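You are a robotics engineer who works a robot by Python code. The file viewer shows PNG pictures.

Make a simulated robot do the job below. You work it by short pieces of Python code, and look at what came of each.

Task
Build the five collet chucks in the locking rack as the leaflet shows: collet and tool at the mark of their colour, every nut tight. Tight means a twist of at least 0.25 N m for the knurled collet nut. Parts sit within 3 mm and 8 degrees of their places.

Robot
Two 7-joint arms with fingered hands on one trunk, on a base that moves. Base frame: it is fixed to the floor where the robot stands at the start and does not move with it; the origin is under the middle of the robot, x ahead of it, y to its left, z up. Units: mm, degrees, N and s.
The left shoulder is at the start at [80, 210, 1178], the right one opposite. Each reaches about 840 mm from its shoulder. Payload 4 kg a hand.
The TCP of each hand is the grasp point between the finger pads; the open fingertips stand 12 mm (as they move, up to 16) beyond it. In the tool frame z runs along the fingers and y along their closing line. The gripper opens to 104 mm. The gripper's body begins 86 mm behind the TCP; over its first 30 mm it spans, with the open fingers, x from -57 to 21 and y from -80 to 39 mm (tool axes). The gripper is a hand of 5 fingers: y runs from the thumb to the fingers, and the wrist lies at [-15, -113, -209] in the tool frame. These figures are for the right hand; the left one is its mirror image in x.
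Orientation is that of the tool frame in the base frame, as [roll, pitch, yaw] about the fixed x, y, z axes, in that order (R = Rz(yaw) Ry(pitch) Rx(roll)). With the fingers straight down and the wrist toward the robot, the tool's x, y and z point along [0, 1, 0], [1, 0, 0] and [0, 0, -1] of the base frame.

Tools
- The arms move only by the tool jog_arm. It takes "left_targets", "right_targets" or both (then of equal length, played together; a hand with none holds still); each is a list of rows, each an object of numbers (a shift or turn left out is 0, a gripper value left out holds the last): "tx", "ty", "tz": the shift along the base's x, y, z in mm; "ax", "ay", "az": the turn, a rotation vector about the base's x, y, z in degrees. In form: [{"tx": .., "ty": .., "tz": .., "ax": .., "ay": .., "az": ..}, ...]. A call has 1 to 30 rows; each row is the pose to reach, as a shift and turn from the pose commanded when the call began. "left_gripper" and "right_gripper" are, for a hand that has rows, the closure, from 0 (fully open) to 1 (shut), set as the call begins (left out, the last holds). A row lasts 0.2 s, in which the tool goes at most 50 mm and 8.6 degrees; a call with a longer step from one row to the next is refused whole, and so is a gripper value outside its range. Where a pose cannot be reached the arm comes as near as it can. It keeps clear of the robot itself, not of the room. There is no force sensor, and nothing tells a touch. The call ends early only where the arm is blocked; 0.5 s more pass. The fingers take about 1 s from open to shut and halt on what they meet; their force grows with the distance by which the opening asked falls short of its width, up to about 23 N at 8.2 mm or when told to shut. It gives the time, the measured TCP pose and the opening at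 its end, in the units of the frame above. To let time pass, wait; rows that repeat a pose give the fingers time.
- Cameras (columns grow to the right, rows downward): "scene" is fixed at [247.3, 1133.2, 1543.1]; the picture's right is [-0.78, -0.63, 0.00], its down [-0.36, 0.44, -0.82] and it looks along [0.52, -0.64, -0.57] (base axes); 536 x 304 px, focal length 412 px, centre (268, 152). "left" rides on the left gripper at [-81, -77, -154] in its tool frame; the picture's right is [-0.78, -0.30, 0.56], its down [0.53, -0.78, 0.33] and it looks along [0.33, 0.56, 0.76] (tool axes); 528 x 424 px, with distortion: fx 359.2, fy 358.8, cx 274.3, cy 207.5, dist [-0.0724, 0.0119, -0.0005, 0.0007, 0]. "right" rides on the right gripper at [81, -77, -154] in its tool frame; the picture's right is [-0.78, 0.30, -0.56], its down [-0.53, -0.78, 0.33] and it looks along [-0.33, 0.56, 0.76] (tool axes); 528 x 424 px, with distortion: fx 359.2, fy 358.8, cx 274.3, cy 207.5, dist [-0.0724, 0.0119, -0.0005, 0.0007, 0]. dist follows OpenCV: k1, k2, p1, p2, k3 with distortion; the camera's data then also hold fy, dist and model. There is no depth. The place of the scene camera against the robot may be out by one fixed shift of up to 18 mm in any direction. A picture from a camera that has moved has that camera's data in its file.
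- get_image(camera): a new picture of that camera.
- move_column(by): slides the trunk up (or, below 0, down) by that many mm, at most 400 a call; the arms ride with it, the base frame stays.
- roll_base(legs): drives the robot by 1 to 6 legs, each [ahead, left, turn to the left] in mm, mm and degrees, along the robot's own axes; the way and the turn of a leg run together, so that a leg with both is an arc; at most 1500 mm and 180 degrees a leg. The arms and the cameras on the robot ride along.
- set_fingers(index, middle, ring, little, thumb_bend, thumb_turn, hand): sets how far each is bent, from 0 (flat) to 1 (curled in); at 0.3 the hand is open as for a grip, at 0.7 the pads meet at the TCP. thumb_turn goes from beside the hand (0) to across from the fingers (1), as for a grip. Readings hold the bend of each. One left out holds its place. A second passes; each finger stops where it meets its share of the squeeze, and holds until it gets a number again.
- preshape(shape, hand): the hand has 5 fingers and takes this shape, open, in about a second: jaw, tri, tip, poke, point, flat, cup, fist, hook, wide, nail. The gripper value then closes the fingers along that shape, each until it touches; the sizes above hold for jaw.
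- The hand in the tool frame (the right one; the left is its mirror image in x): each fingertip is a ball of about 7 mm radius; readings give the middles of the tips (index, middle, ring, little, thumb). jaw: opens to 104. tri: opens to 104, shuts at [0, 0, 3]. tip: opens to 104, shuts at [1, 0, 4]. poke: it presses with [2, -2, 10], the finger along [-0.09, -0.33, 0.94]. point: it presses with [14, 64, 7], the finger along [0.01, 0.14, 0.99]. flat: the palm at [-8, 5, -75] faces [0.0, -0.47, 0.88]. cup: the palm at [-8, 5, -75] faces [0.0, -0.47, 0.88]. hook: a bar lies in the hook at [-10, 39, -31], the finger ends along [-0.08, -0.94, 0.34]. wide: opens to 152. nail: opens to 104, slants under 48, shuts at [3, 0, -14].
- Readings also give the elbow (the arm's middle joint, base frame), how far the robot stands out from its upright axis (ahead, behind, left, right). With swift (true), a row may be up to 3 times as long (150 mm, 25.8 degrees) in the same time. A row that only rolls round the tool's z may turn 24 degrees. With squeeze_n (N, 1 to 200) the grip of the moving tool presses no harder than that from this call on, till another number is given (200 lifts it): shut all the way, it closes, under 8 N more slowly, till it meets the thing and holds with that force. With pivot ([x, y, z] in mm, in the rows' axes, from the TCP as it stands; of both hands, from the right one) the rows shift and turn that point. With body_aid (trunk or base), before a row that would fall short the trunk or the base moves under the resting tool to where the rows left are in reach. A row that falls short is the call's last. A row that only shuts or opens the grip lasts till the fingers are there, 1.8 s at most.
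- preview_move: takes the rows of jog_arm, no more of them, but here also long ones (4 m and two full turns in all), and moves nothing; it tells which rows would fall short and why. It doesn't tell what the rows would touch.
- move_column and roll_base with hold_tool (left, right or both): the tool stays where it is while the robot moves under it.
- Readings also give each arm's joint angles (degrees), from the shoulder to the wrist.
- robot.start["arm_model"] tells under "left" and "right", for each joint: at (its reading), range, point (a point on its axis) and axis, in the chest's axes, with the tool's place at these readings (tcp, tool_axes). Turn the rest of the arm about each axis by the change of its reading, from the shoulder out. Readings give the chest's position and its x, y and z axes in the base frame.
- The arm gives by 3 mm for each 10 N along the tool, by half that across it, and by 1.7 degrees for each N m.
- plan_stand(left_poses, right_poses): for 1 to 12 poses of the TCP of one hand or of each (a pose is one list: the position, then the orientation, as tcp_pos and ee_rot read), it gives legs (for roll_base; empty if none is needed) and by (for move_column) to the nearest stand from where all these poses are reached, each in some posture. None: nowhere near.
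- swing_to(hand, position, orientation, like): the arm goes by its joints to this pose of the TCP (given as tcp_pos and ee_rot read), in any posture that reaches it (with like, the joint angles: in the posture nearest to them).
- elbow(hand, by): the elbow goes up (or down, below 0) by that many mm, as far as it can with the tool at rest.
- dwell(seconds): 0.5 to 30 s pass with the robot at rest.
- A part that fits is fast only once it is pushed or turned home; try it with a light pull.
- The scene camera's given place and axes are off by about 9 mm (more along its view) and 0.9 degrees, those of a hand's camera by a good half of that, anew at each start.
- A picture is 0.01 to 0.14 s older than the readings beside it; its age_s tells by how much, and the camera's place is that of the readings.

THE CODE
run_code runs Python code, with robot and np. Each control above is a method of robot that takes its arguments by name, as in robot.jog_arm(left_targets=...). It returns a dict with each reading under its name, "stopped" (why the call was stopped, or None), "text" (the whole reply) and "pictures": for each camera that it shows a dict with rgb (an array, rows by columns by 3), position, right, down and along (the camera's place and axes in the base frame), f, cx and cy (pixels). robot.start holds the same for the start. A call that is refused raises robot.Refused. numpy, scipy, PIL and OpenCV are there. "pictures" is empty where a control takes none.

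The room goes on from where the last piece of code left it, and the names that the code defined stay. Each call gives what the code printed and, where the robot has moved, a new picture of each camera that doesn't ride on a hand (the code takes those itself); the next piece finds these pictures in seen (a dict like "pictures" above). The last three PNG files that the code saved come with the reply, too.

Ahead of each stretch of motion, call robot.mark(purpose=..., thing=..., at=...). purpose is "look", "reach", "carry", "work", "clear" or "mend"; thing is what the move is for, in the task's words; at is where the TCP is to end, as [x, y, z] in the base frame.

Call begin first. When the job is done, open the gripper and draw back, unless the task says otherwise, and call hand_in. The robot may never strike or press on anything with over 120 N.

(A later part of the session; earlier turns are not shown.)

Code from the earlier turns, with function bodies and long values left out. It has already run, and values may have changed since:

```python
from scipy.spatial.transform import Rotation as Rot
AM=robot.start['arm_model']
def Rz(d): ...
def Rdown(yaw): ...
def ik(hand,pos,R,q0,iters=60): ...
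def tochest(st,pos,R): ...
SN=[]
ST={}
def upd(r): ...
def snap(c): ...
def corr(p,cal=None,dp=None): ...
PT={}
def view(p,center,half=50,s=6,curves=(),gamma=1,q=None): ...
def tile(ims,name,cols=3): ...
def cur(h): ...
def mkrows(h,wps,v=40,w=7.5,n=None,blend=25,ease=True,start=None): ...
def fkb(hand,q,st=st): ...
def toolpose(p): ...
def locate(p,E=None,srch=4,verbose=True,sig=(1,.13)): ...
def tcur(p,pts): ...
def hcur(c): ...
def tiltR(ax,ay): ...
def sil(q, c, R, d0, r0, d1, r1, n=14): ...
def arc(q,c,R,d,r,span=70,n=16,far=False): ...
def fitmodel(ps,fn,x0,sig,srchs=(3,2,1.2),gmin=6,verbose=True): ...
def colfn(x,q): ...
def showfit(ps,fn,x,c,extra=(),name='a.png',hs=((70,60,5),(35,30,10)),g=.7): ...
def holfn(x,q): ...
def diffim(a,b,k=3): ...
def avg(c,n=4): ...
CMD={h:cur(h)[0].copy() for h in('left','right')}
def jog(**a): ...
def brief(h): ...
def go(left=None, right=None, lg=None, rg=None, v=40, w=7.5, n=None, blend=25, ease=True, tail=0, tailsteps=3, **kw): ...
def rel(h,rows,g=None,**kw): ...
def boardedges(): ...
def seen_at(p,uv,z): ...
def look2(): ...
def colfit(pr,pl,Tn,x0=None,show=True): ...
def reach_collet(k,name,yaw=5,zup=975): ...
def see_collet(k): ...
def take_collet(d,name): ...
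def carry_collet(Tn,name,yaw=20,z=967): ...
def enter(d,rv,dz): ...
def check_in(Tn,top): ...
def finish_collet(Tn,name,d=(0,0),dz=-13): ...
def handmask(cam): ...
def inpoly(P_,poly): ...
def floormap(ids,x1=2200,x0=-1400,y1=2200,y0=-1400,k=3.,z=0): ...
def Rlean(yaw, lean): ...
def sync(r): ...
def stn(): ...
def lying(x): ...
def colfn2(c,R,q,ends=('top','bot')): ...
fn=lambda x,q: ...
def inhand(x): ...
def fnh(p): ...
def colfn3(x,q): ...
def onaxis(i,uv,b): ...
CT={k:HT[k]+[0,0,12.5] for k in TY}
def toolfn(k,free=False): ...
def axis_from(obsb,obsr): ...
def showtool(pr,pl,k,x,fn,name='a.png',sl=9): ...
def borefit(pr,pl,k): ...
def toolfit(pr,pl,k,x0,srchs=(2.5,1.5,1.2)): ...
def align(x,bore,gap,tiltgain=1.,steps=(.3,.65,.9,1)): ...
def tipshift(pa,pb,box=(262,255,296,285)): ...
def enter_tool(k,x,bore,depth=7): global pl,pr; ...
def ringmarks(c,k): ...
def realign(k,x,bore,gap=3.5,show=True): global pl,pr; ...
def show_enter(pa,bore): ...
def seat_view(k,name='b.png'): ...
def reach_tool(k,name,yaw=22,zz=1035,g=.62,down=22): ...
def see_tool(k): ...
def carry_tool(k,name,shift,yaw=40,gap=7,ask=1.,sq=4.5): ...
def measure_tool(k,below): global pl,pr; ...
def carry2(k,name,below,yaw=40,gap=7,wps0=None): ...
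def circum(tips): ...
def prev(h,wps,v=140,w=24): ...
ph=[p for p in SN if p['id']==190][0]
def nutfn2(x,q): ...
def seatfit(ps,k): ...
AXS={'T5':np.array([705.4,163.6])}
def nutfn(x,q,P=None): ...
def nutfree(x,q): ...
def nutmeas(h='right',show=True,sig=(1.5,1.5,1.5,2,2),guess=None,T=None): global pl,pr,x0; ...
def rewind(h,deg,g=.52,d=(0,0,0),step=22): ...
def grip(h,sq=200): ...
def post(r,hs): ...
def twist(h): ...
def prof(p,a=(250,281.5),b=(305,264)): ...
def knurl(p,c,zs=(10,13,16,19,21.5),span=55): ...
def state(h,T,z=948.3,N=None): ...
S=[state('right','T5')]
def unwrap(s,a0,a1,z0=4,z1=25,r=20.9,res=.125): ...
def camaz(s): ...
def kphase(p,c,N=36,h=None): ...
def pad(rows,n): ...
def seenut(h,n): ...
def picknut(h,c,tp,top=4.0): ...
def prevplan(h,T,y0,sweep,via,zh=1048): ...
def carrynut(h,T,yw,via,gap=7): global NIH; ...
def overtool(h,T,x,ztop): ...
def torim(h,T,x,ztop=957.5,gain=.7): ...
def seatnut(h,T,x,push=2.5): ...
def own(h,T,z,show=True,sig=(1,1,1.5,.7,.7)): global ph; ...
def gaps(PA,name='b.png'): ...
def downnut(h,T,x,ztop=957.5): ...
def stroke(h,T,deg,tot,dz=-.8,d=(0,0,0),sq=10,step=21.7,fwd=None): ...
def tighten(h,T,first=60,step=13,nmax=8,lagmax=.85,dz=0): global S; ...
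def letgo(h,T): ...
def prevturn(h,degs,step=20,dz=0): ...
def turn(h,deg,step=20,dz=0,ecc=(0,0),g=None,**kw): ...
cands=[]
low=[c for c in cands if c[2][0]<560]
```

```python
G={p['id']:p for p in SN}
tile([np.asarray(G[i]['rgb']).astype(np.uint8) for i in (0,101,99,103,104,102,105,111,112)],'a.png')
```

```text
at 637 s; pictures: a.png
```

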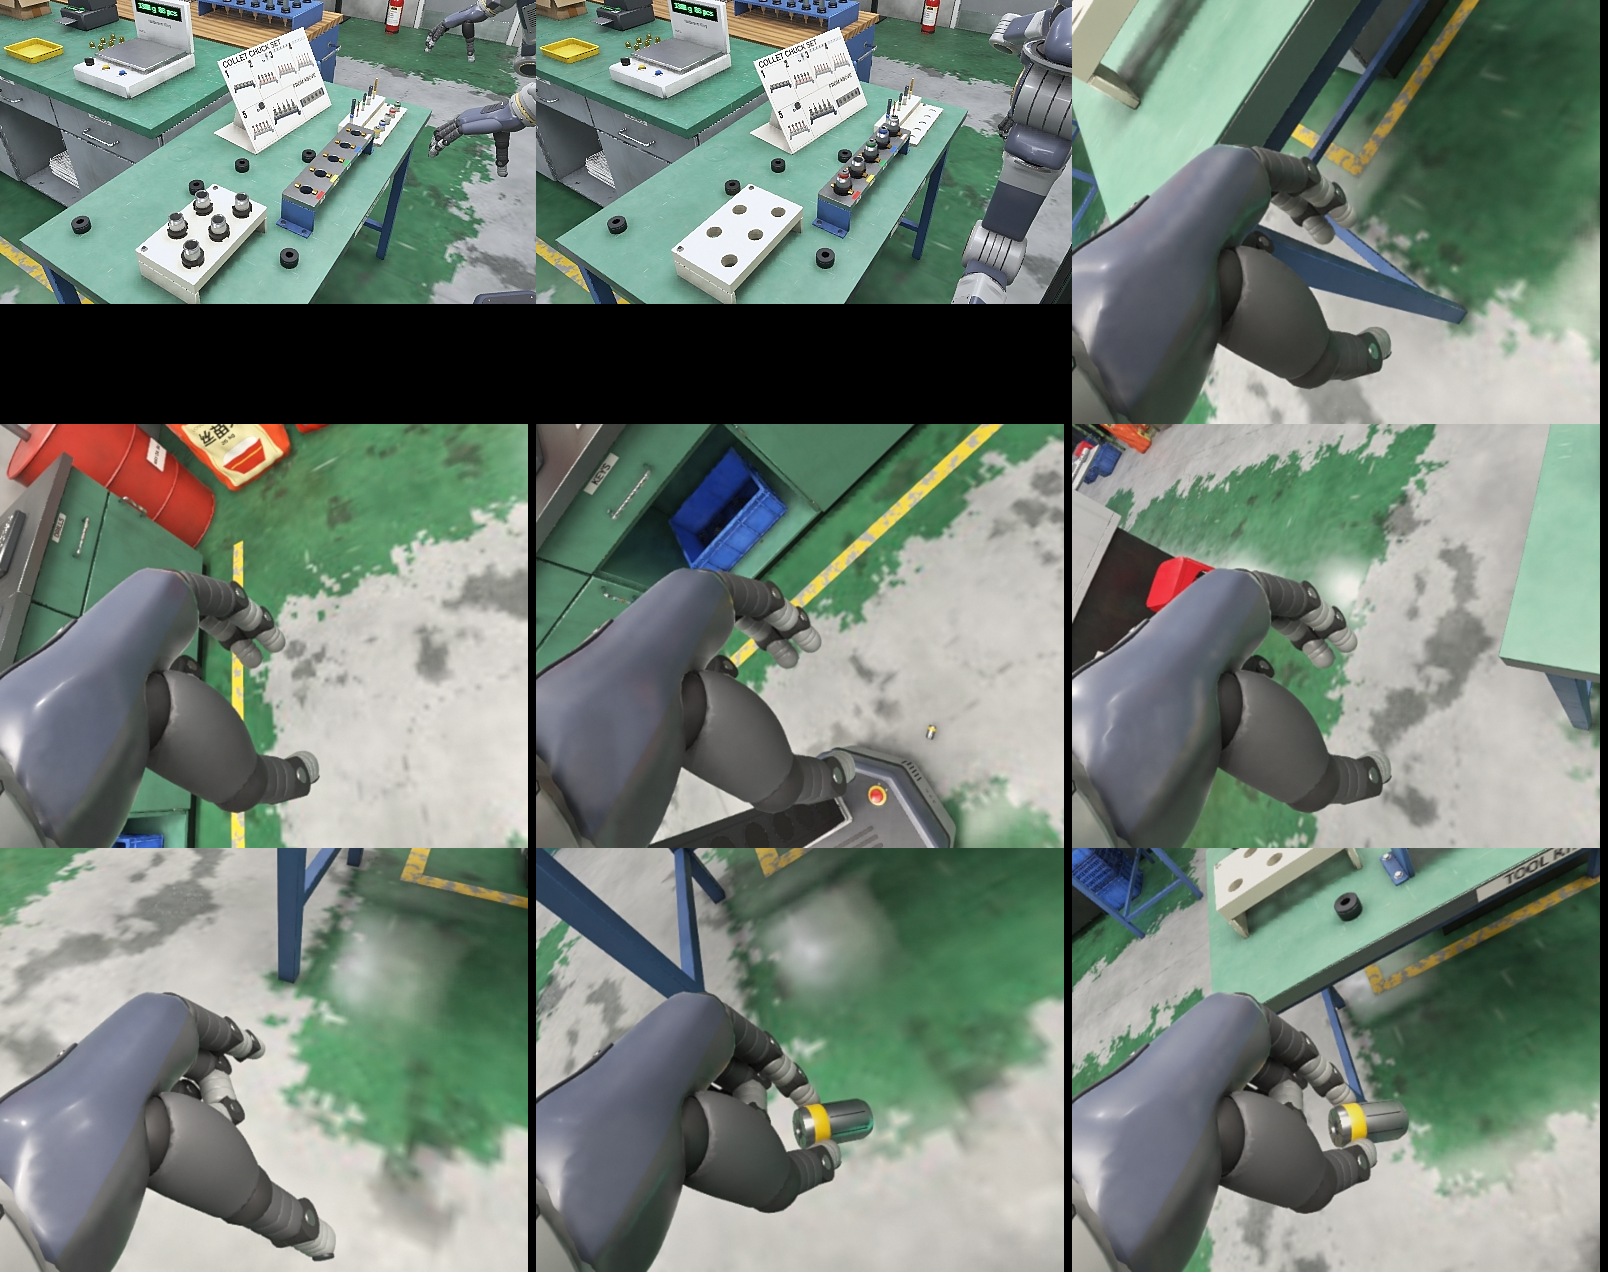

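```python
p0=CMD['left']; nC=PT['nC']
robot.mark(purpose='reach',thing='collet nut',at=[float(nC[0]),float(nC[1]),818.])
go(left=[([p0[0],p0[1],1046],None),([760,520,1050],-75)],v=42,blend=20)
r=sync(robot.roll_base(legs=[[0,250,-35]])); print(r['robot x, y, heading'],r['chest position'],r['stopped']); brief('left'); brief('right')
pr=snap('right'); pl=snap('left'); tile([np.asarray(p['rgb']).astype(np.uint8) for p in(pl,pr)],'a.png')
```

```text
left [ 759.   518.6 1050.6] err [-1.  -1.4  0.6] yaw -74.8 z [0.002, -0.001, -1.0] open 51.8 q [48, 80, -80, 77, 107, -75, -55] t 641.2
[307.3, 539.2, -29.0] [305.8, 536.3, 1273.8] None
left [ 843.9  434.7 1051.7] err [0. 0. 0.] yaw -109.7 z [-0.002, -0.001, -1.0] open 51.8 q [48, 80, -80, 77, 107, -75, -55] t 643.8
right [ 583.4   33.9 1003.8] err [0. 0. 0.] yaw 52.9 z [0.321, 0.424, -0.847] open 51.8 q [63, 59, -65, 53, 120, -97, -94] t 643.8
at 644 s; pictures: scene, a.png
```

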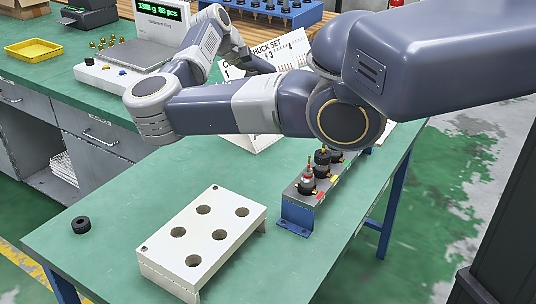

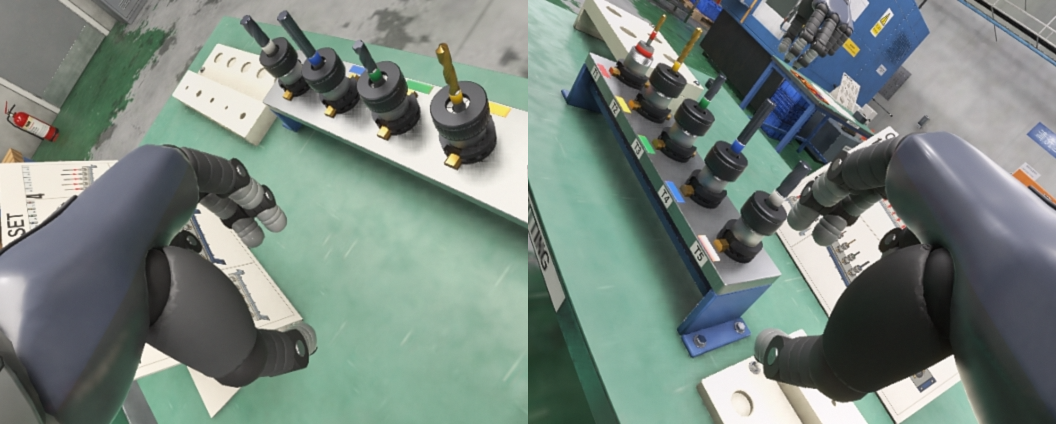

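```python
locate(pl,sig=(3,.3)); locate(pr,sig=(3,.3)); print(toolpose(pl)[0]-cur('left')[0],toolpose(pr)[0]-cur('right')[0])
st=stn(); print(st)
p0=CMD['left']
for y in(0,15,30): prev('left',[([960,690,960],-30),([nC[0],nC[1],890],y),([nC[0],nC[1],815],y)],v=60,w=10)
c=CT['T1']
for y0,sw in((60,260),(75,260),(45,260),(30,230)):
    prevplan('left','T1',y0,sw,[([nC[0],nC[1],890],15),([nC[0],nC[1],817],15),([850,650,1000],30)],zh=1020)
```

```text
locate 300 [-0.51  1.31 -1.54  0.02 -0.08  0.05] inl 153 of 170
locate 299 [ 2.4  -1.06 -1.64  0.18 -0.02  0.18] inl 151 of 268
[ 0.87  0.86 -1.49] [ 2.51  0.04 -1.29]
(305.8, 536.3, 1273.8, -29.0)
13 every row is in reach
left fingertips at the last pose, as now bent (base frame): [[1093.0, 848.0, 810.0], [1093.0, 866.0, 810.0], [1054.0, 882.0, 869.0], [1053.0, 894.0, 876.0], [1026.0, 857.0, 811.0]]
14 every row is in reach
left fingertips at the last pose, as now bent (base frame): [[1095.0, 857.0, 810.0], [1090.0, 874.0, 810.0], [1047.0, 879.0, 869.0], [1043.0, 891.0, 876.0], [1028.0, 848.0, 811.0]]
16 every row is in reach
left fingertips at the last pose, as now bent (base frame): [[1094.0, 866.0, 810.0], [1085.0, 881.0, 810.0], [1042.0, 875.0, 869.0], [1035.0, 885.0, 876.0], [1031.0, 840.0, 811.0]]
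60 260 22 left hand would fall short: row 19, 20, 21, 22 (row 19: joint 1 at its end (1 is at the shoulder); short by 1.0 mm and 24.0 degrees; another posture of the arm reaches the last pose; with body_aid the robot looks for a place from 
75 260 22 every row is in reach
45 260 22 left hand would fall short: row 18, 19, 20, 21, 22 (row 18: joint 1 at its end (1 is at the shoulder); short by 2.0 mm and 16.0 degrees; another posture of the arm reaches the last pose; with body_aid the robot looks for a place f
30 230 21 left hand would fall short: row 18, 19, 20, 21 (row 18: joint 1 at its end (1 is at the shoulder); short by 2.0 mm and 25.0 degrees; another posture of the arm reaches the last pose; with body_aid the robot looks for a place from
at 644 s; pictures: scene
```

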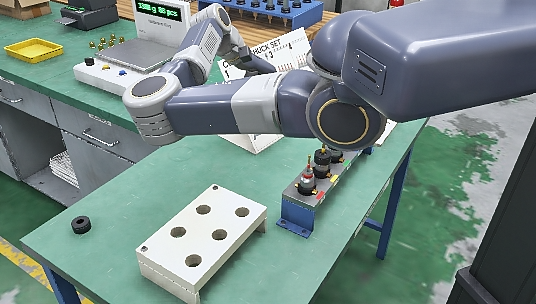

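```python
t=np.r_[nC[:2]+[1,0],818]
go(left=[([960,690,975],-35),([t[0],t[1],895],15),([t[0],t[1],866],15)],lg=.45,v=42,blend=30,tail=18)
c,tp=seenut('left',nC)
```

```text
left [1063.2  858.3  847. ] err [ 1.93  0.11 -1.  ] yaw 14.7 z [-0.003, 0.003, -1.0] open 55.9 q [71, 65, -92, 43, 55, -37, 30] t 649.0
fit [1061.43  858.51  822.5     0.05   -0.05] inl [(90, 122)]
tcp [1062.38  857.41  847.24] shift [ -0.96   1.1  -24.73]
at 649 s; pictures: scene, a.png
```

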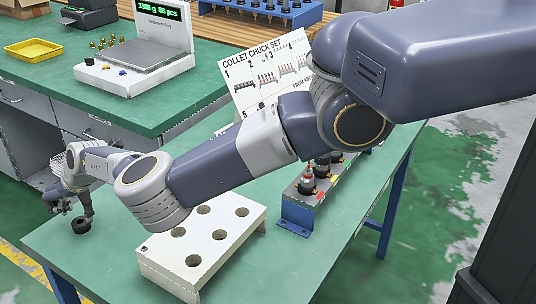

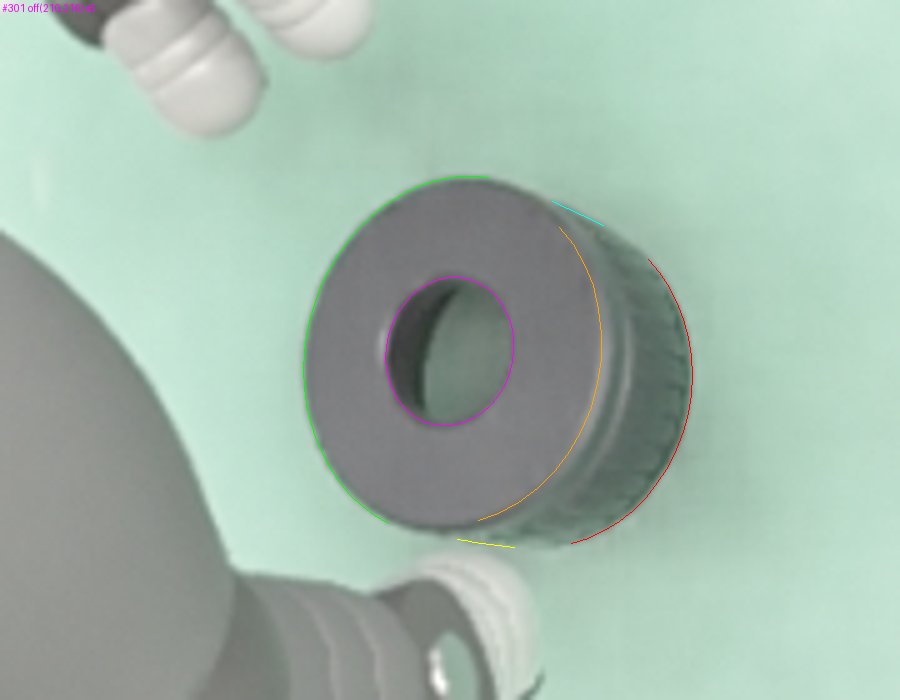

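```python
picknut('left',c,tp); print(ST['left_elbow'])
p0=CMD['left']; c=CT['T1']
def prevplan2(h,T,y0,sweep,via,zh):
    c=CT[T]; rows=mkrows(h,via+[([c[0],c[1],zh],y0),([c[0],c[1],950],y0)],90,24,None,10,False,(CMD[h],cur(h)[1]))
    l=rows[-1]; R1=Rot.from_rotvec(np.radians([l['ax'],l['ay'],l['az']])); n=int(np.ceil(sweep/21.7))
    for a in list(np.linspace(0,sweep,n+1)[1:])+list(np.linspace(sweep,0,n+1)[1:]):
        rows.append(dict(l,ax=0,ay=0,az=l['az']-a))
    rows=rows[:30]
    r=robot.preview_move(**{h+'_targets':rows}); print(y0,sweep,len(rows),r['text'].split('\n')[0][:200])
for y0,sw in((50,260),(60,260),(75,260),(40,230)): prevplan2('left','T1',y0,sw,[([p0[0]-10,p0[1]-5,920],None)],1025)
```

```text
left [1059.6  859.2  819.5] err [-0.71 -0.09  0.23] yaw 14.7 z [-0.002, 0.001, -1.0] open 55.9 q [69, 62, -91, 38, 55, -34, 28] t 650.3
left [1059.8  859.   820. ] err [-0.51 -0.29  0.73] yaw 14.7 z [-0.002, 0.001, -1.0] open 35.0 q [69, 62, -91, 38, 55, -34, 28] t 652.0
[[-8.6, 25.4, 3.2], [8.9, 24.4, 4.3], [25.1, -7.3, -59.6], [36.6, -6.7, -66.1], [0.2, -25.7, 3.3]] (array([-1.25,  0.36]), np.float64(26.098053132248996))
[666.1, 872.1, 1131.9]
50 260 30 left hand would fall short: row 17, 18, 19, 20, 21, 22, 23, 24, 25, 26 (row 17: joint 1 at its end (1 is at the shoulder); short by 1.0 mm and 18.0 degrees; another posture of the arm reaches the last
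60 260 30 left hand would fall short: row 17, 18, 19, 20, 21, 22, 23, 24, 25, 26 (row 17: joint 1 at its end (1 is at the shoulder); short by 1.0 mm and 8.0 degrees; another posture of the arm reaches the last 
75 260 30 left hand would fall short: row 18, 19, 20, 21, 22, 23, 24, 25 (row 18: joint 1 at its end (1 is at the shoulder); short by 1.0 mm and 14.0 degrees; another posture of the arm reaches the last pose; w
40 230 30 left hand would fall short: row 17, 18, 19, 20, 21, 22, 23, 24 (row 17: joint 1 at its end (1 is at the shoulder); short by 2.0 mm and 22.0 degrees; another posture of the arm reaches the last pose; w
at 652 s; pictures: scene
```

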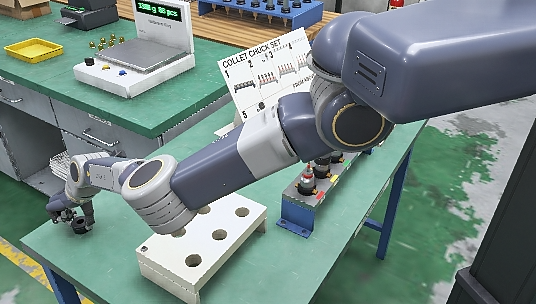

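```python
robot.mark(purpose='carry',thing='collet nut',at=[float(c[0]),float(c[1]),950.])
go(left=[([p0[0]-8,p0[1]-5,900],None),([930,730,1010],15)],v=40,blend=30); print(ST['left_elbow'],ST['left_fingertips'])
q=np.array(ST['left_joint angles']); P=fkb('left',q,st)[2]; sh,el,wr=P[1],P[3],P[5]
u=(wr-sh)/np.linalg.norm(wr-sh); cc=sh+u*((el-sh)@u); rad=np.linalg.norm(el-cc); zlow=cc[2]-rad*np.sqrt(1-u[2]**2); print(np.round(sh),np.round(el),np.round(wr),rad,zlow)
r=upd(robot.elbow(hand='left',by=float(zlow+8-el[2]))); post(r,['left']); print(ST['left_elbow'])
for y0,sw in((50,260),(60,260),(70,260),(40,230)): prevplan2('left','T1',y0,sw,[],1025)
```

```text
left [ 931.4  731.1 1008.6] err [ 1.4  1.1 -1.4] yaw 15.4 z [-0.001, 0.003, -1.0] open 34.6 q [86, 76, -91, 102, 43, -74, 64] t 654.3
[616.0, 938.3, 1202.3] [[-9.4, 24.0, 3.8], [8.9, 24.4, 4.3], [25.9, -5.2, -64.5], [37.0, -5.1, -69.1], [0.7, -25.4, 3.1]]
[ 475.  681. 1274.] [ 615.  936. 1200.] [ 815.  713. 1218.] 245.64984490595063 1003.9574420935052
left [ 931.   730.8 1008.6] err [ 1.   0.8 -1.4] yaw 15.2 z [-0.003, 0.003, -1.0] open 33.3 q [61, 34, -35, 102, 8, -95, 22] t 656.4
[595.5, 776.3, 1018.4]
50 260 29 left hand would fall short: row 13, 14, 15, 16, 17, 18, 19, 20, 21, 22 (row 13: joint 1 at its end (1 is at the shoulder); short by 1.0 mm and 18.0 degrees; another posture of the arm reaches the last
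60 260 29 left hand would fall short: row 13, 14, 15, 16, 17, 18, 19, 20, 21 (row 13: joint 1 at its end (1 is at the shoulder); short by 1.0 mm and 8.0 degrees; another posture of the arm reaches the last pose
70 260 29 left hand would fall short: row 14, 15, 16, 17, 18, 19, 20, 21 (row 14: joint 1 at its end (1 is at the shoulder); short by 2.0 mm and 18.0 degrees; another posture of the arm reaches the last pose; w
40 230 27 left hand would fall short: row 13, 14, 15, 16, 17, 18, 19, 20 (row 13: joint 1 at its end (1 is at the shoulder); short by 2.0 mm and 22.0 degrees; another posture of the arm reaches the last pose; w
at 656 s; pictures: scene
```

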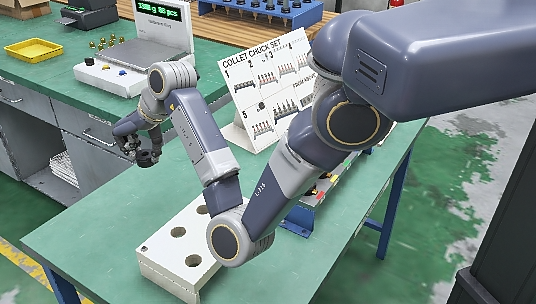

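```python
for y0,sw in((75,195),(90,210),(100,220),(115,235),(130,250),(140,260),(150,260)): prevplan2('left','T1',y0,sw,[],1025)
```

```text
75 195 23 left hand would fall short: row 14, 15 (row 14: joint 1 at its end (1 is at the shoulder); short by 2.0 mm and 14.0 degrees; another posture of the arm reaches the last pose; with body_aid the robot l
90 210 25 left hand would fall short: row 15, 16 (row 15: joint 1 at its end (1 is at the shoulder); short by 1.0 mm and 14.0 degrees; another posture of the arm reaches the last pose; with body_aid the robot l
100 220 27 left hand would fall short: row 16, 17 (row 16: joint 1 at its end (1 is at the shoulder); short by 1.0 mm and 15.0 degrees; another posture of the arm reaches the last pose; with body_aid the robot l
115 235 27 every row is in reach
130 250 30 left hand would fall short: row 25 (row 25: joint 6 at its end (1 is at the shoulder); short by 0.0 mm and 13.0 degrees; another posture of the arm reaches the last pose; with body_aid the robot looks
140 260 30 every row is in reach
150 260 30 every row is in reach
at 656 s; pictures: scene
```

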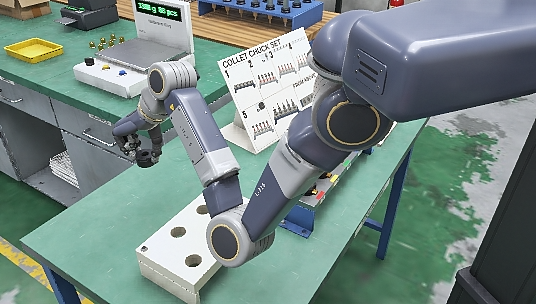

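```python
for y0,sw in((145,260),(155,260),(160,260),(165,260),(170,260)): prevplan2('left','T1',y0,sw,[],1025)
for y0 in(150,160):
    rows=mkrows('left',[([c[0],c[1],1027],y0)],38,7.5,None,30,True,(CMD['left'],cur('left')[1])); l=rows[-1]
    rows+=[dict(l,tz=l['tz']-77)]; l=rows[-1]; n=30-len(rows)
    rows+=[dict(l,az=l['az']-260*(i+1)/n) for i in range(n)]
    print(y0,n,robot.preview_move(left_targets=rows)['text'].split('\n')[0][:200])
for yw in(155,100,40,-20,-105):
    S_=[]
    for e in range(60):
        q0=np.array([np.random.uniform(a*.7,b*.7) for a,b in AM['left']['range']]); q0[3]=90
        q,ok=ik('left',*tochest(st,np.r_[c[:2],946],Rdown(yw)),q0,80)
        if ok and q[5]<0 and q[1]>-5:
            el=fkb('left',q,st)[2][3]; S_.append((round(el[2]),round(el[0]),round(el[1]),np.round(q).astype(int).tolist()))
    S_.sort(); print(yw,len(S_),S_[0],S_[len(S_)//2],S_[-1])
```

```text
145 260 30 left hand would fall short: row 26 (row 26: joint 6 at its end (1 is at the shoulder); short by 0.0 mm and 20.0 degrees; another posture of the arm reaches the last pose; with body_aid the robot looks
155 260 30 every row is in reach
160 260 30 every row is in reach
165 260 30 left hand would fall short: row 23, 24 (row 23: the arm would meet the robot's body; short by 0.0 mm and 14.0 degrees; another posture of the arm reaches the last pose; with body_aid the robot looks f
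170 260 30 left hand would fall short: row 25 (row 25: the arm would meet the robot's body; short by 0.0 mm and 20.0 degrees; another posture of the arm reaches the last pose; with body_aid the robot looks for a
150 9 every row is in reach
160 8 every row is in reach
155 18 (1125, 734, 709, [31, 60, -83, 86, 93, -113, -116]) (1206, 468, 388, [-58, 76, 100, 86, -93, -113, 153]) (1315, 511, 386, [-51, 96, 123, 86, -115, -92, 158])
100 22 (1110, 388, 445, [-77, 57, 82, 90, -92, -113, 111]) (1133, 382, 433, [-77, 62, 87, 90, -96, -108, 111]) (1388, 717, 544, [-3, 109, -143, 90, 131, -77, -168])
40 21 (993, 403, 601, [-94, 22, 63, 110, -64, -113, 72]) (997, 395, 597, [-96, 24, 66, 110, -65, -111, 71]) (1220, 766, 630, [15, 78, -109, 110, 64, -112, 167])
-20 9 (1008, 564, 788, [72, 26, -116, 130, -9, -98, 57]) (1167, 267, 492, [-105, 67, 118, 130, -37, -52, -30]) (1393, 423, 410, [-69, 110, 145, 130, 3, -31, -113])
-105 26 (974, 486, 663, [-12, 7, 19, 116, 38, -113, -64]) (975, 485, 661, [-15, 8, 22, 116, 37, -113, -65]) (1411, 737, 734, [38, 114, -145, 116, -145, -9, -132])
at 656 s; pictures: scene
```

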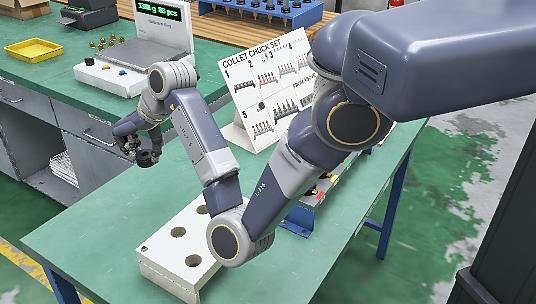

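```python
r=sync(robot.roll_base(legs=[[-72,30,8]])); print(r['robot x, y, heading'],r['stopped']); brief('left'); brief('right'); st=stn(); print(ST['left_fingertips'])
hd=r['robot x, y, heading'][2]; print(Rz(-hd)@(np.r_[c[:2],0]-np.r_[r['robot x, y, heading'][:2],0]))
for y0,sw in((55,260),(60,260),(65,260),(70,260),(75,260)): prevplan2('left','T1',y0,sw,[],1025)
```

```text
[246.9, 598.7, -21.0] None
left [ 842.1  873.7 1008.7] err [0. 0. 0.] yaw 23.2 z [-0.002, 0.001, -1.0] open 33.5 q [61, 34, -36, 102, 8, -95, 22] t 658.0
right [ 596.   135.8 1005.1] err [0. 0. 0.] yaw 60.9 z [0.258, 0.464, -0.847] open 51.8 q [63, 59, -65, 53, 120, -97, -94] t 658.0
[[-9.4, 24.0, 3.8], [9.6, 24.1, 3.8], [25.9, -5.2, -64.5], [37.0, -5.1, -69.1], [0.1, -25.7, 2.9]]
[437.59  32.89   0.  ]
55 260 30 every row is in reach
60 260 30 every row is in reach
65 260 30 every row is in reach
70 260 30 every row is in reach
75 260 30 every row is in reach
at 658 s; pictures: scene
```

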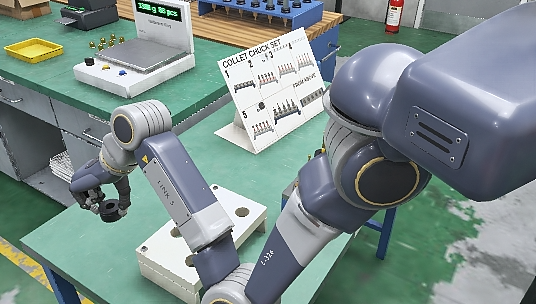

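```python
x=carrynut('left','T1',66,[]); print('off axis',x[:2]-AXS['T1'])
```

```text
left [ 668.6  472.4 1013.1] err [ 0.22 -0.02 -0.9 ] yaw 66.0 z [-0.002, -0.001, -1.0] open 34.6 q [-75, 61, 62, 78, -93, -108, 85] t 662.7
[[-9.4, 24.0, 3.8], [8.5, 23.8, 4.4], [25.9, -5.2, -64.5], [37.0, -5.1, -69.1], [0.1, -25.7, 2.9]] (array([-0.72, -0.1 ]), np.float64(25.614632110073323))
fit [ 670.35  473.34 1016.19   -0.39   -1.33] inl [(92, 122), (32, 52)]
tcp [ 669.64  471.92 1012.88] err [ 1.26 -0.5  -1.12] nut in hand [-0.07  1.58 -3.31]
off axis [3.15 0.75]
at 663 s; pictures: scene, a.png
```

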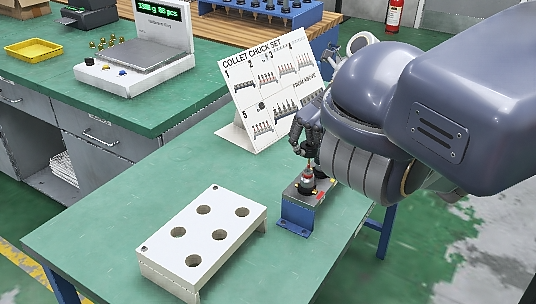

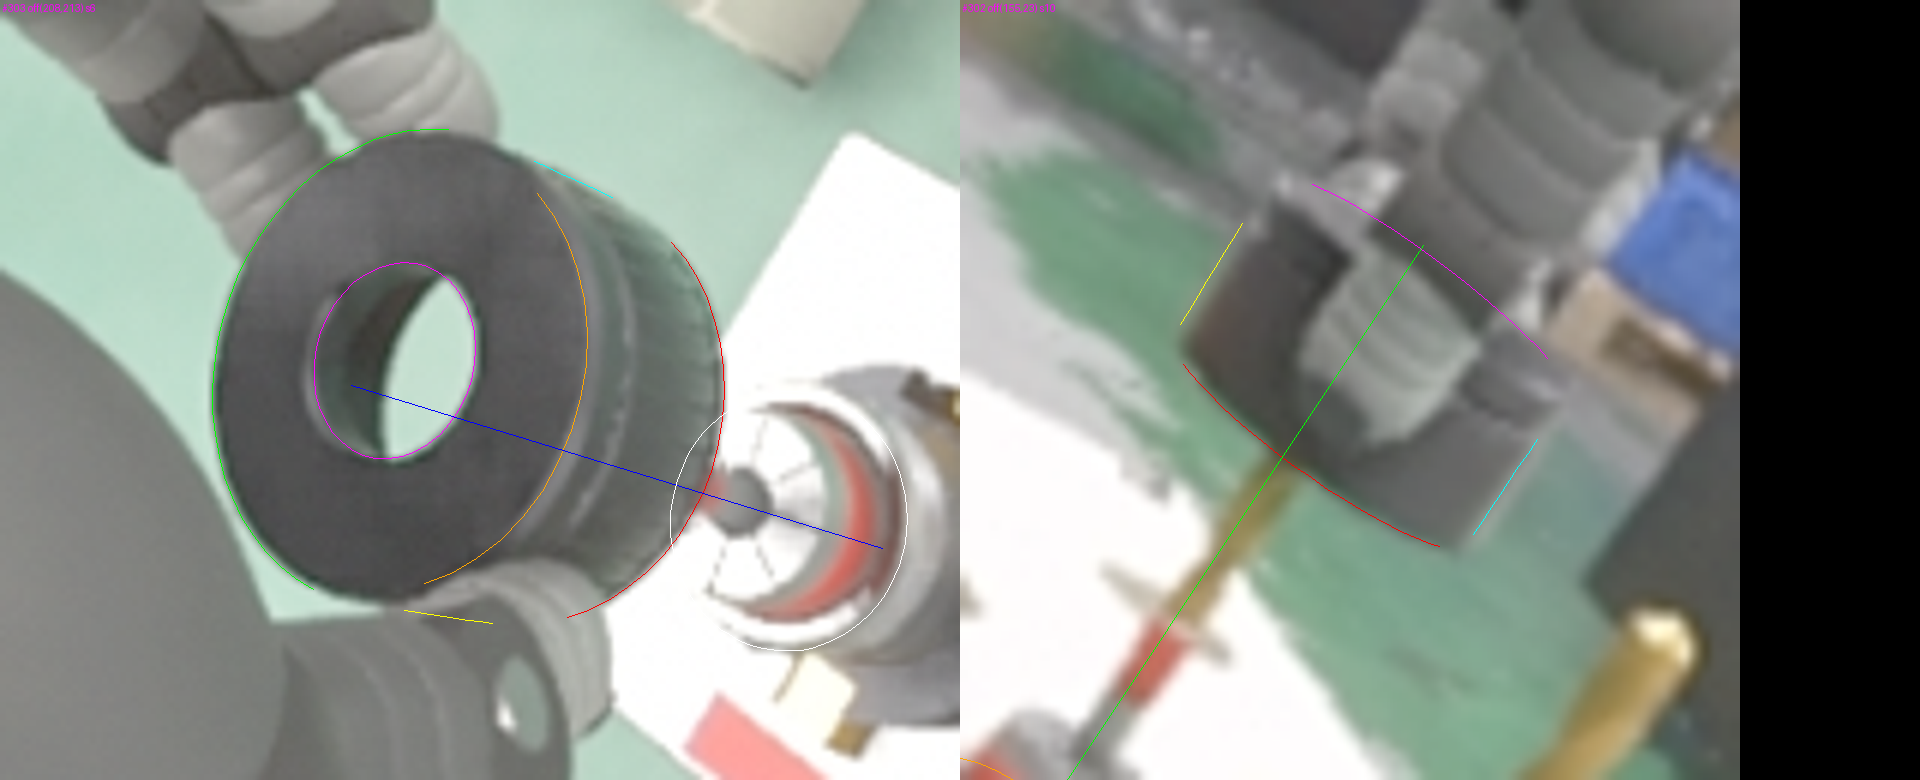

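```python
AXS['T1']=np.array([668.1,472.6]); NIH=np.array([0,1,-3.4])
x=downnut('left','T1',x)
pr=snap('right'); locate(pr); tile([view(pr,np.r_[AXS['T1'],940],(40,40),10,nutfn(x,corr(pr))+[np.array([np.r_[AXS['T1'],900],np.r_[AXS['T1'],990]])],.7)],'b.png')
```

```text
left [667.4 470.8 953.9] err [ 1.27 -0.88 -1.41] yaw 66.0 z [-0.003, 0.001, -1.0] open 34.6 q [-78, 60, 73, 74, -94, -99, 92] t 664.6
[[-9.4, 24.0, 3.8], [8.5, 23.8, 4.4], [25.9, -5.2, -64.5], [37.0, -5.1, -69.1], [0.1, -25.7, 2.9]]
fit [669.21 471.35 957.62  -1.    -1.18] inl [(78, 122)]
tcp [668.39 469.99 954.07] err [ 2.26 -1.69 -1.25] nut in hand [-0.19  1.57 -3.56]
off axis [ 1.11 -1.25]
locate 305 [ 1.4  -0.47 -0.01 -0.02 -0.01  0.11] inl 136 of 228
at 665 s; pictures: scene, a.png, b.png
```

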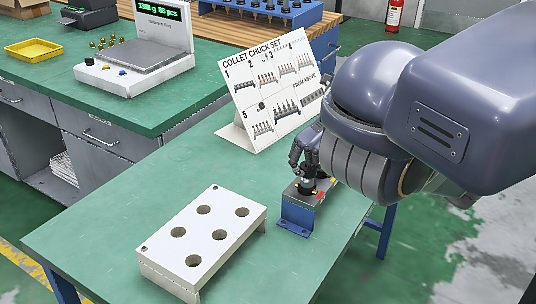

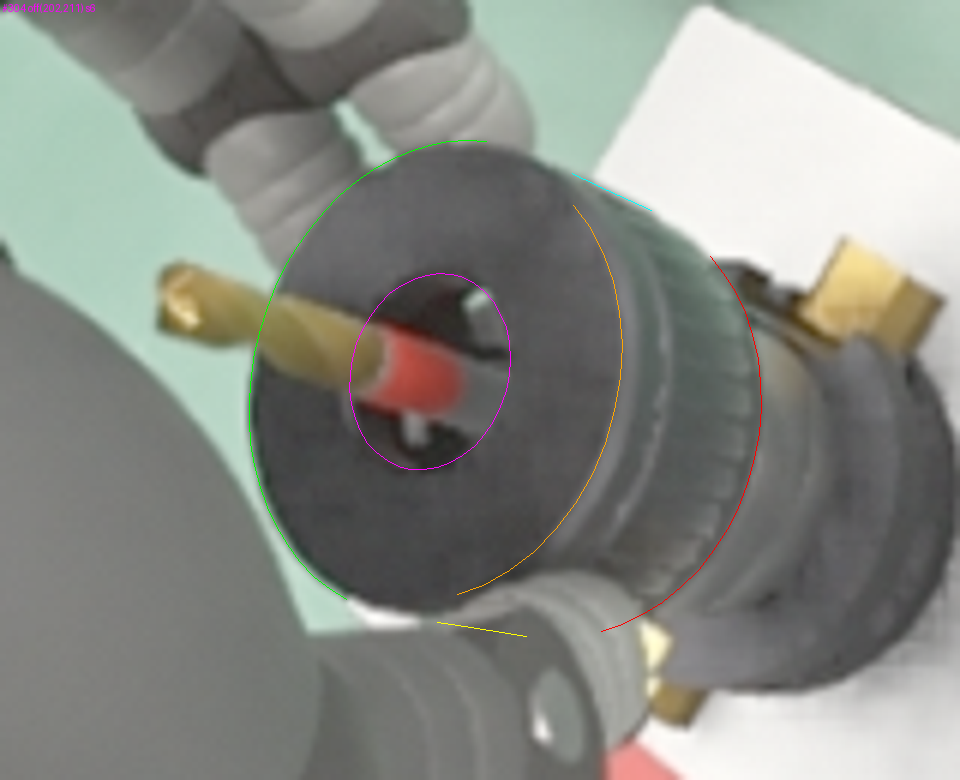

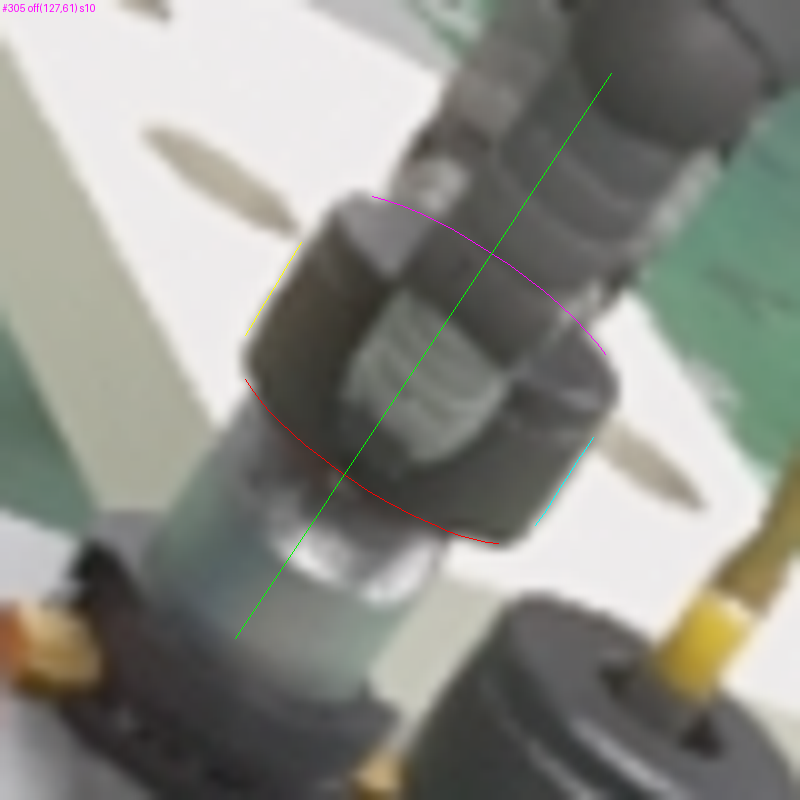

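```python
dz=954.4-x[2]-2.8
rel('left',[(-1.5,1.4,dz*.2),(-1.5,1.4,dz*.52),(-1.5,1.4,dz*.8),(-1.5,1.4,dz)]); print(ST['left_fingertips'])
x=own('left','T1',954.4,sig=(1.5,1.5,1.5,1.5,1.5)); PA=[ph]
prevturn('left',[-260,260],21.7)
```

```text
left [665.4 472.8 949.4] err [ 0.77 -0.28  0.11] yaw 66.0 z [-0.0, -0.0, -1.0] open 35.4 q [-78, 59, 73, 75, -93, -99, 92] t 665.6
[[-9.4, 24.0, 3.8], [8.5, 23.8, 4.4], [25.9, -5.2, -64.5], [37.0, -5.1, -69.1], [0.1, -25.7, 2.9]]
fit [668.22 472.85 954.6   -0.29  -0.46] inl [(71, 122)]
tcp [667.35 472.06 950.18] err [ 2.72 -1.03  0.89] nut in hand [-0.48  1.07 -4.42]
[-260, 260] 24 every row is in reach
at 666 s; pictures: scene, a.png
```

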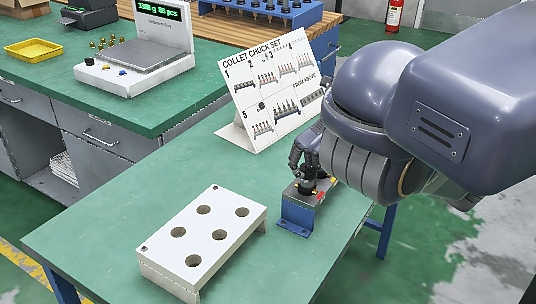

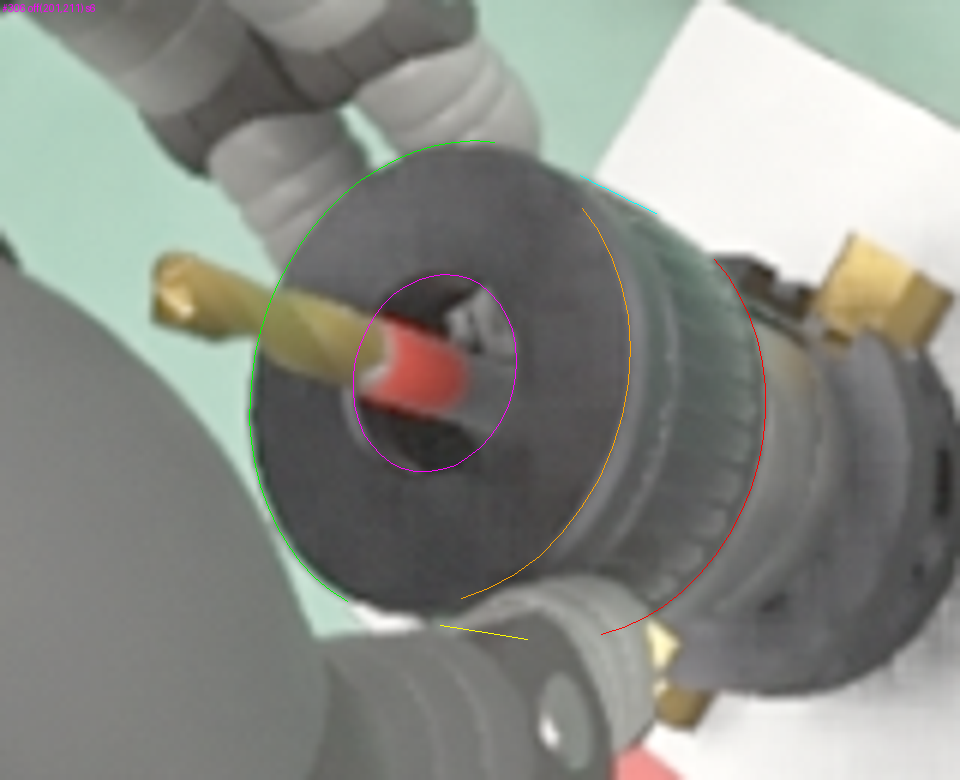

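```python
robot.mark(purpose='work',thing='collet nut',at=cur('left')[0].tolist())
turn('left',-260,20,dz=-1.,ecc=(-.4,1.)); tot=260; print('twist',twist('left'))
if prevturn('left',[260,-260],23.7):
    d=np.r_[np.array([665.9,473.6])-CMD['left'][:2],0]
    lag=stroke('left','T1',260,tot,dz=-1.05,d=d); tot+=260*(lag is not None); print(tot,twist('left')); gaps(PA)
```

```text
left [667.5 471.7 948.8] err [ 1.23 -1.5   0.51] yaw 166.2 z [0.001, -0.002, -1.0] open 35.5 q [5, 63, -64, 56, 84, -115, -122] t 669.7
turn lag 0.2 [[-9.2, 23.4, 2.9], [8.6, 22.6, 3.9], [25.9, -5.2, -64.5], [37.0, -5.1, -69.1], [-0.1, -26.4, 3.1]]
twist 0.19999999999999982
[260, -260] 22 every row is in reach
left [668.  473.4 946.6] err [ 2.1  -0.2  -1.69] yaw 66.0 z [-0.002, -0.001, -1.0] open 50.0 q [-66, 44, 42, 74, -68, -116, 95] t 675.5
left [667.8 473.1 946.6] err [ 1.9  -0.5  -1.69] yaw 66.0 z [-0.002, -0.001, -1.0] open 34.1 q [-66, 44, 42, 74, -68, -116, 95] t 677.0
[[-9.2, 25.1, 4.1], [8.8, 24.0, 4.1], [25.0, -6.8, -60.5], [36.1, -6.7, -67.2], [0.2, -25.4, 3.3]] (array([-1.68,  0.38]), np.float64(25.843683615701167))
fit [668.44 472.98 953.02  -0.27  -0.61] inl [(71, 122)]
tcp [668.52 472.22 947.08] err [ 2.62 -1.38 -1.21] nut in hand [ 0.39  0.65 -5.94]
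left [667.4 473.  946.4] err [ 1.5  -0.6  -0.84] yaw 166.3 z [-0.006, -0.002, -1.0] open 33.4 q [5, 62, -63, 56, 83, -116, -122] t 680.5
turn lag 0.3 [[-9.2, 22.9, 3.5], [8.8, 24.0, 4.1], [25.6, -4.2, -65.6], [36.9, -5.6, -71.7], [1.1, -26.2, 3.1]]
520 1.2999999999999994
at 681 s; pictures: scene, b.png
```

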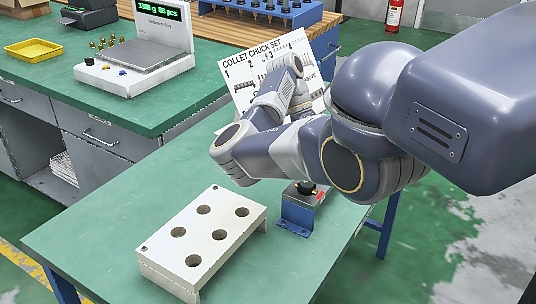

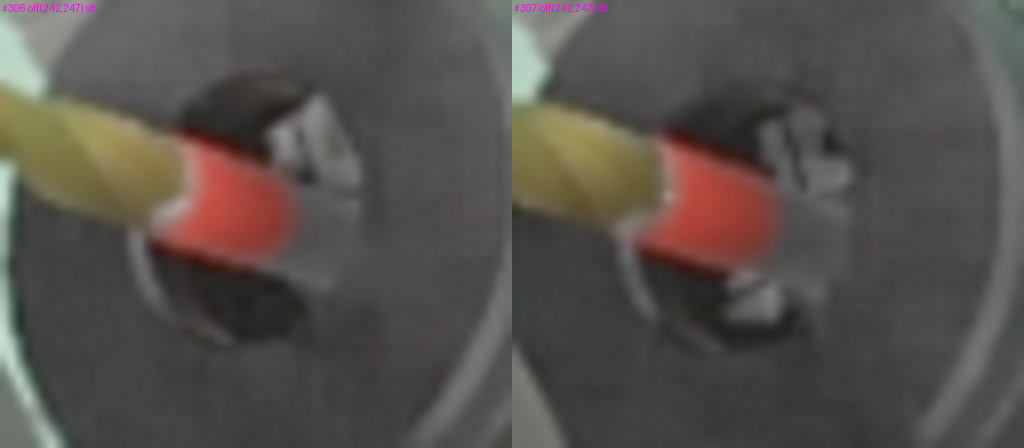

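```python
for i in range(3):
    if not prevturn('left',[260,-260],23.7): break
    lag=stroke('left','T1',260,tot,dz=-1.05)
    if lag is None: break
    tot+=260; print('TOTAL',tot,'twist',twist('left'))
    if lag>.65 or abs(twist('left'))>3: break
gaps(PA)
```

```text
[260, -260] 22 every row is in reach
left [667.1 473.4 946.2] err [ 1.2  -0.2  -1.04] yaw 66.1 z [-0.003, -0.002, -1.0] open 49.9 q [-66, 44, 43, 74, -69, -116, 95] t 685.8
left [667.  473.1 946.2] err [ 1.1  -0.5  -1.04] yaw 66.0 z [-0.002, -0.001, -1.0] open 34.7 q [-66, 44, 43, 74, -69, -116, 95] t 686.9
[[-9.2, 23.5, 4.1], [8.5, 23.7, 3.8], [25.2, -7.4, -56.7], [36.7, -8.3, -63.2], [-0.6, -26.9, 2.5]] (array([-0.07, -0.88]), np.float64(26.028908185180345))
fit [668.55 472.71 952.32  -0.23  -0.51] inl [(68, 122)]
tcp [668.74 472.3  946.61] err [ 2.84 -1.3  -0.63] nut in hand [ 0.34  0.28 -5.71]
left [668.2 472.8 944.9] err [ 2.3  -0.8  -1.29] yaw 166.1 z [-0.007, -0.0, -1.0] open 33.5 q [5, 62, -64, 56, 83, -116, -122] t 690.4
turn lag 0.1 [[-8.9, 23.5, 3.6], [8.2, 21.6, 4.1], [24.5, -3.2, -64.6], [36.8, -4.8, -71.5], [-0.6, -26.9, 2.5]]
TOTAL 780 twist -0.24999999999999944
[260, -260] 22 every row is in reach
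left [667.9 472.4 944.7] err [ 2.   -1.2  -1.49] yaw 66.1 z [-0.003, 0.001, -1.0] open 50.2 q [-66, 44, 43, 74, -69, -116, 95] t 695.7
left [668.3 472.4 944.4] err [ 2.4  -1.2  -1.79] yaw 66.0 z [-0.005, 0.002, -1.0] open 35.9 q [-66, 44, 43, 74, -69, -116, 95] t 696.8
[[-8.6, 23.7, 4.5], [8.8, 23.6, 3.3], [25.8, -6.5, -57.7], [36.7, -8.3, -65.1], [-0.3, -26.0, 2.9]] (array([-0.04, -0.41]), np.float64(25.588102049791882))
fit [668.94 472.8  951.11  -0.38  -0.33] inl [(69, 122)]
tcp [668.62 472.02 944.82] err [ 2.72 -1.58 -1.37] nut in hand [ 0.06  0.83 -6.29]
left [667.2 472.4 943.1] err [ 1.3  -1.2  -2.04] yaw 166.2 z [0.006, 0.0, -1.0] open 34.5 q [5, 62, -64, 56, 83, -115, -122] t 700.4
turn lag 0.2 [[-9.2, 23.3, 3.8], [8.8, 23.6, 3.3], [25.3, -4.2, -64.4], [37.2, -3.8, -71.0], [-0.3, -26.0, 2.9]]
TOTAL 1040 twist -0.1000000000000007
[260, -260] 22 every row is in reach
left [668.4 473.4 944.8] err [ 2.5  -0.2  -0.34] yaw 66.1 z [-0.004, -0.004, -1.0] open 50.5 q [-66, 44, 43, 74, -68, -115, 95] t 705.6
left [667.6 473.3 943.8] err [ 1.7  -0.3  -1.34] yaw 66.0 z [-0.001, -0.002, -1.0] open 36.2 q [-66, 44, 43, 74, -68, -115, 95] t 707.1
[[-9.9, 24.2, 3.5], [9.2, 23.9, 4.1], [25.6, -7.4, -61.0], [36.7, -7.8, -67.5], [-0.2, -25.2, 2.7]] (array([-0.72,  0.35]), np.float64(25.555116997440315))
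fit [669.15 472.34 950.6   -0.4   -0.38] inl [(64, 122)]
tcp [668.56 471.57 943.87] err [ 2.66 -2.03 -1.27] nut in hand [-0.23  0.94 -6.73]
left [666.  472.6 943.8] err [ 0.1  -1.   -0.29] yaw 166.4 z [-0.0, -0.002, -1.0] open 35.7 q [5, 62, -64, 56, 83, -115, -122] t 710.7
turn lag 0.4 [[-7.9, 23.1, 4.5], [9.3, 22.6, 4.2], [25.4, -4.0, -66.4], [36.6, -6.8, -71.4], [1.0, -26.2, 2.0]]
TOTAL 1300 twist 0.2999999999999998
at 711 s; pictures: scene, b.png
```

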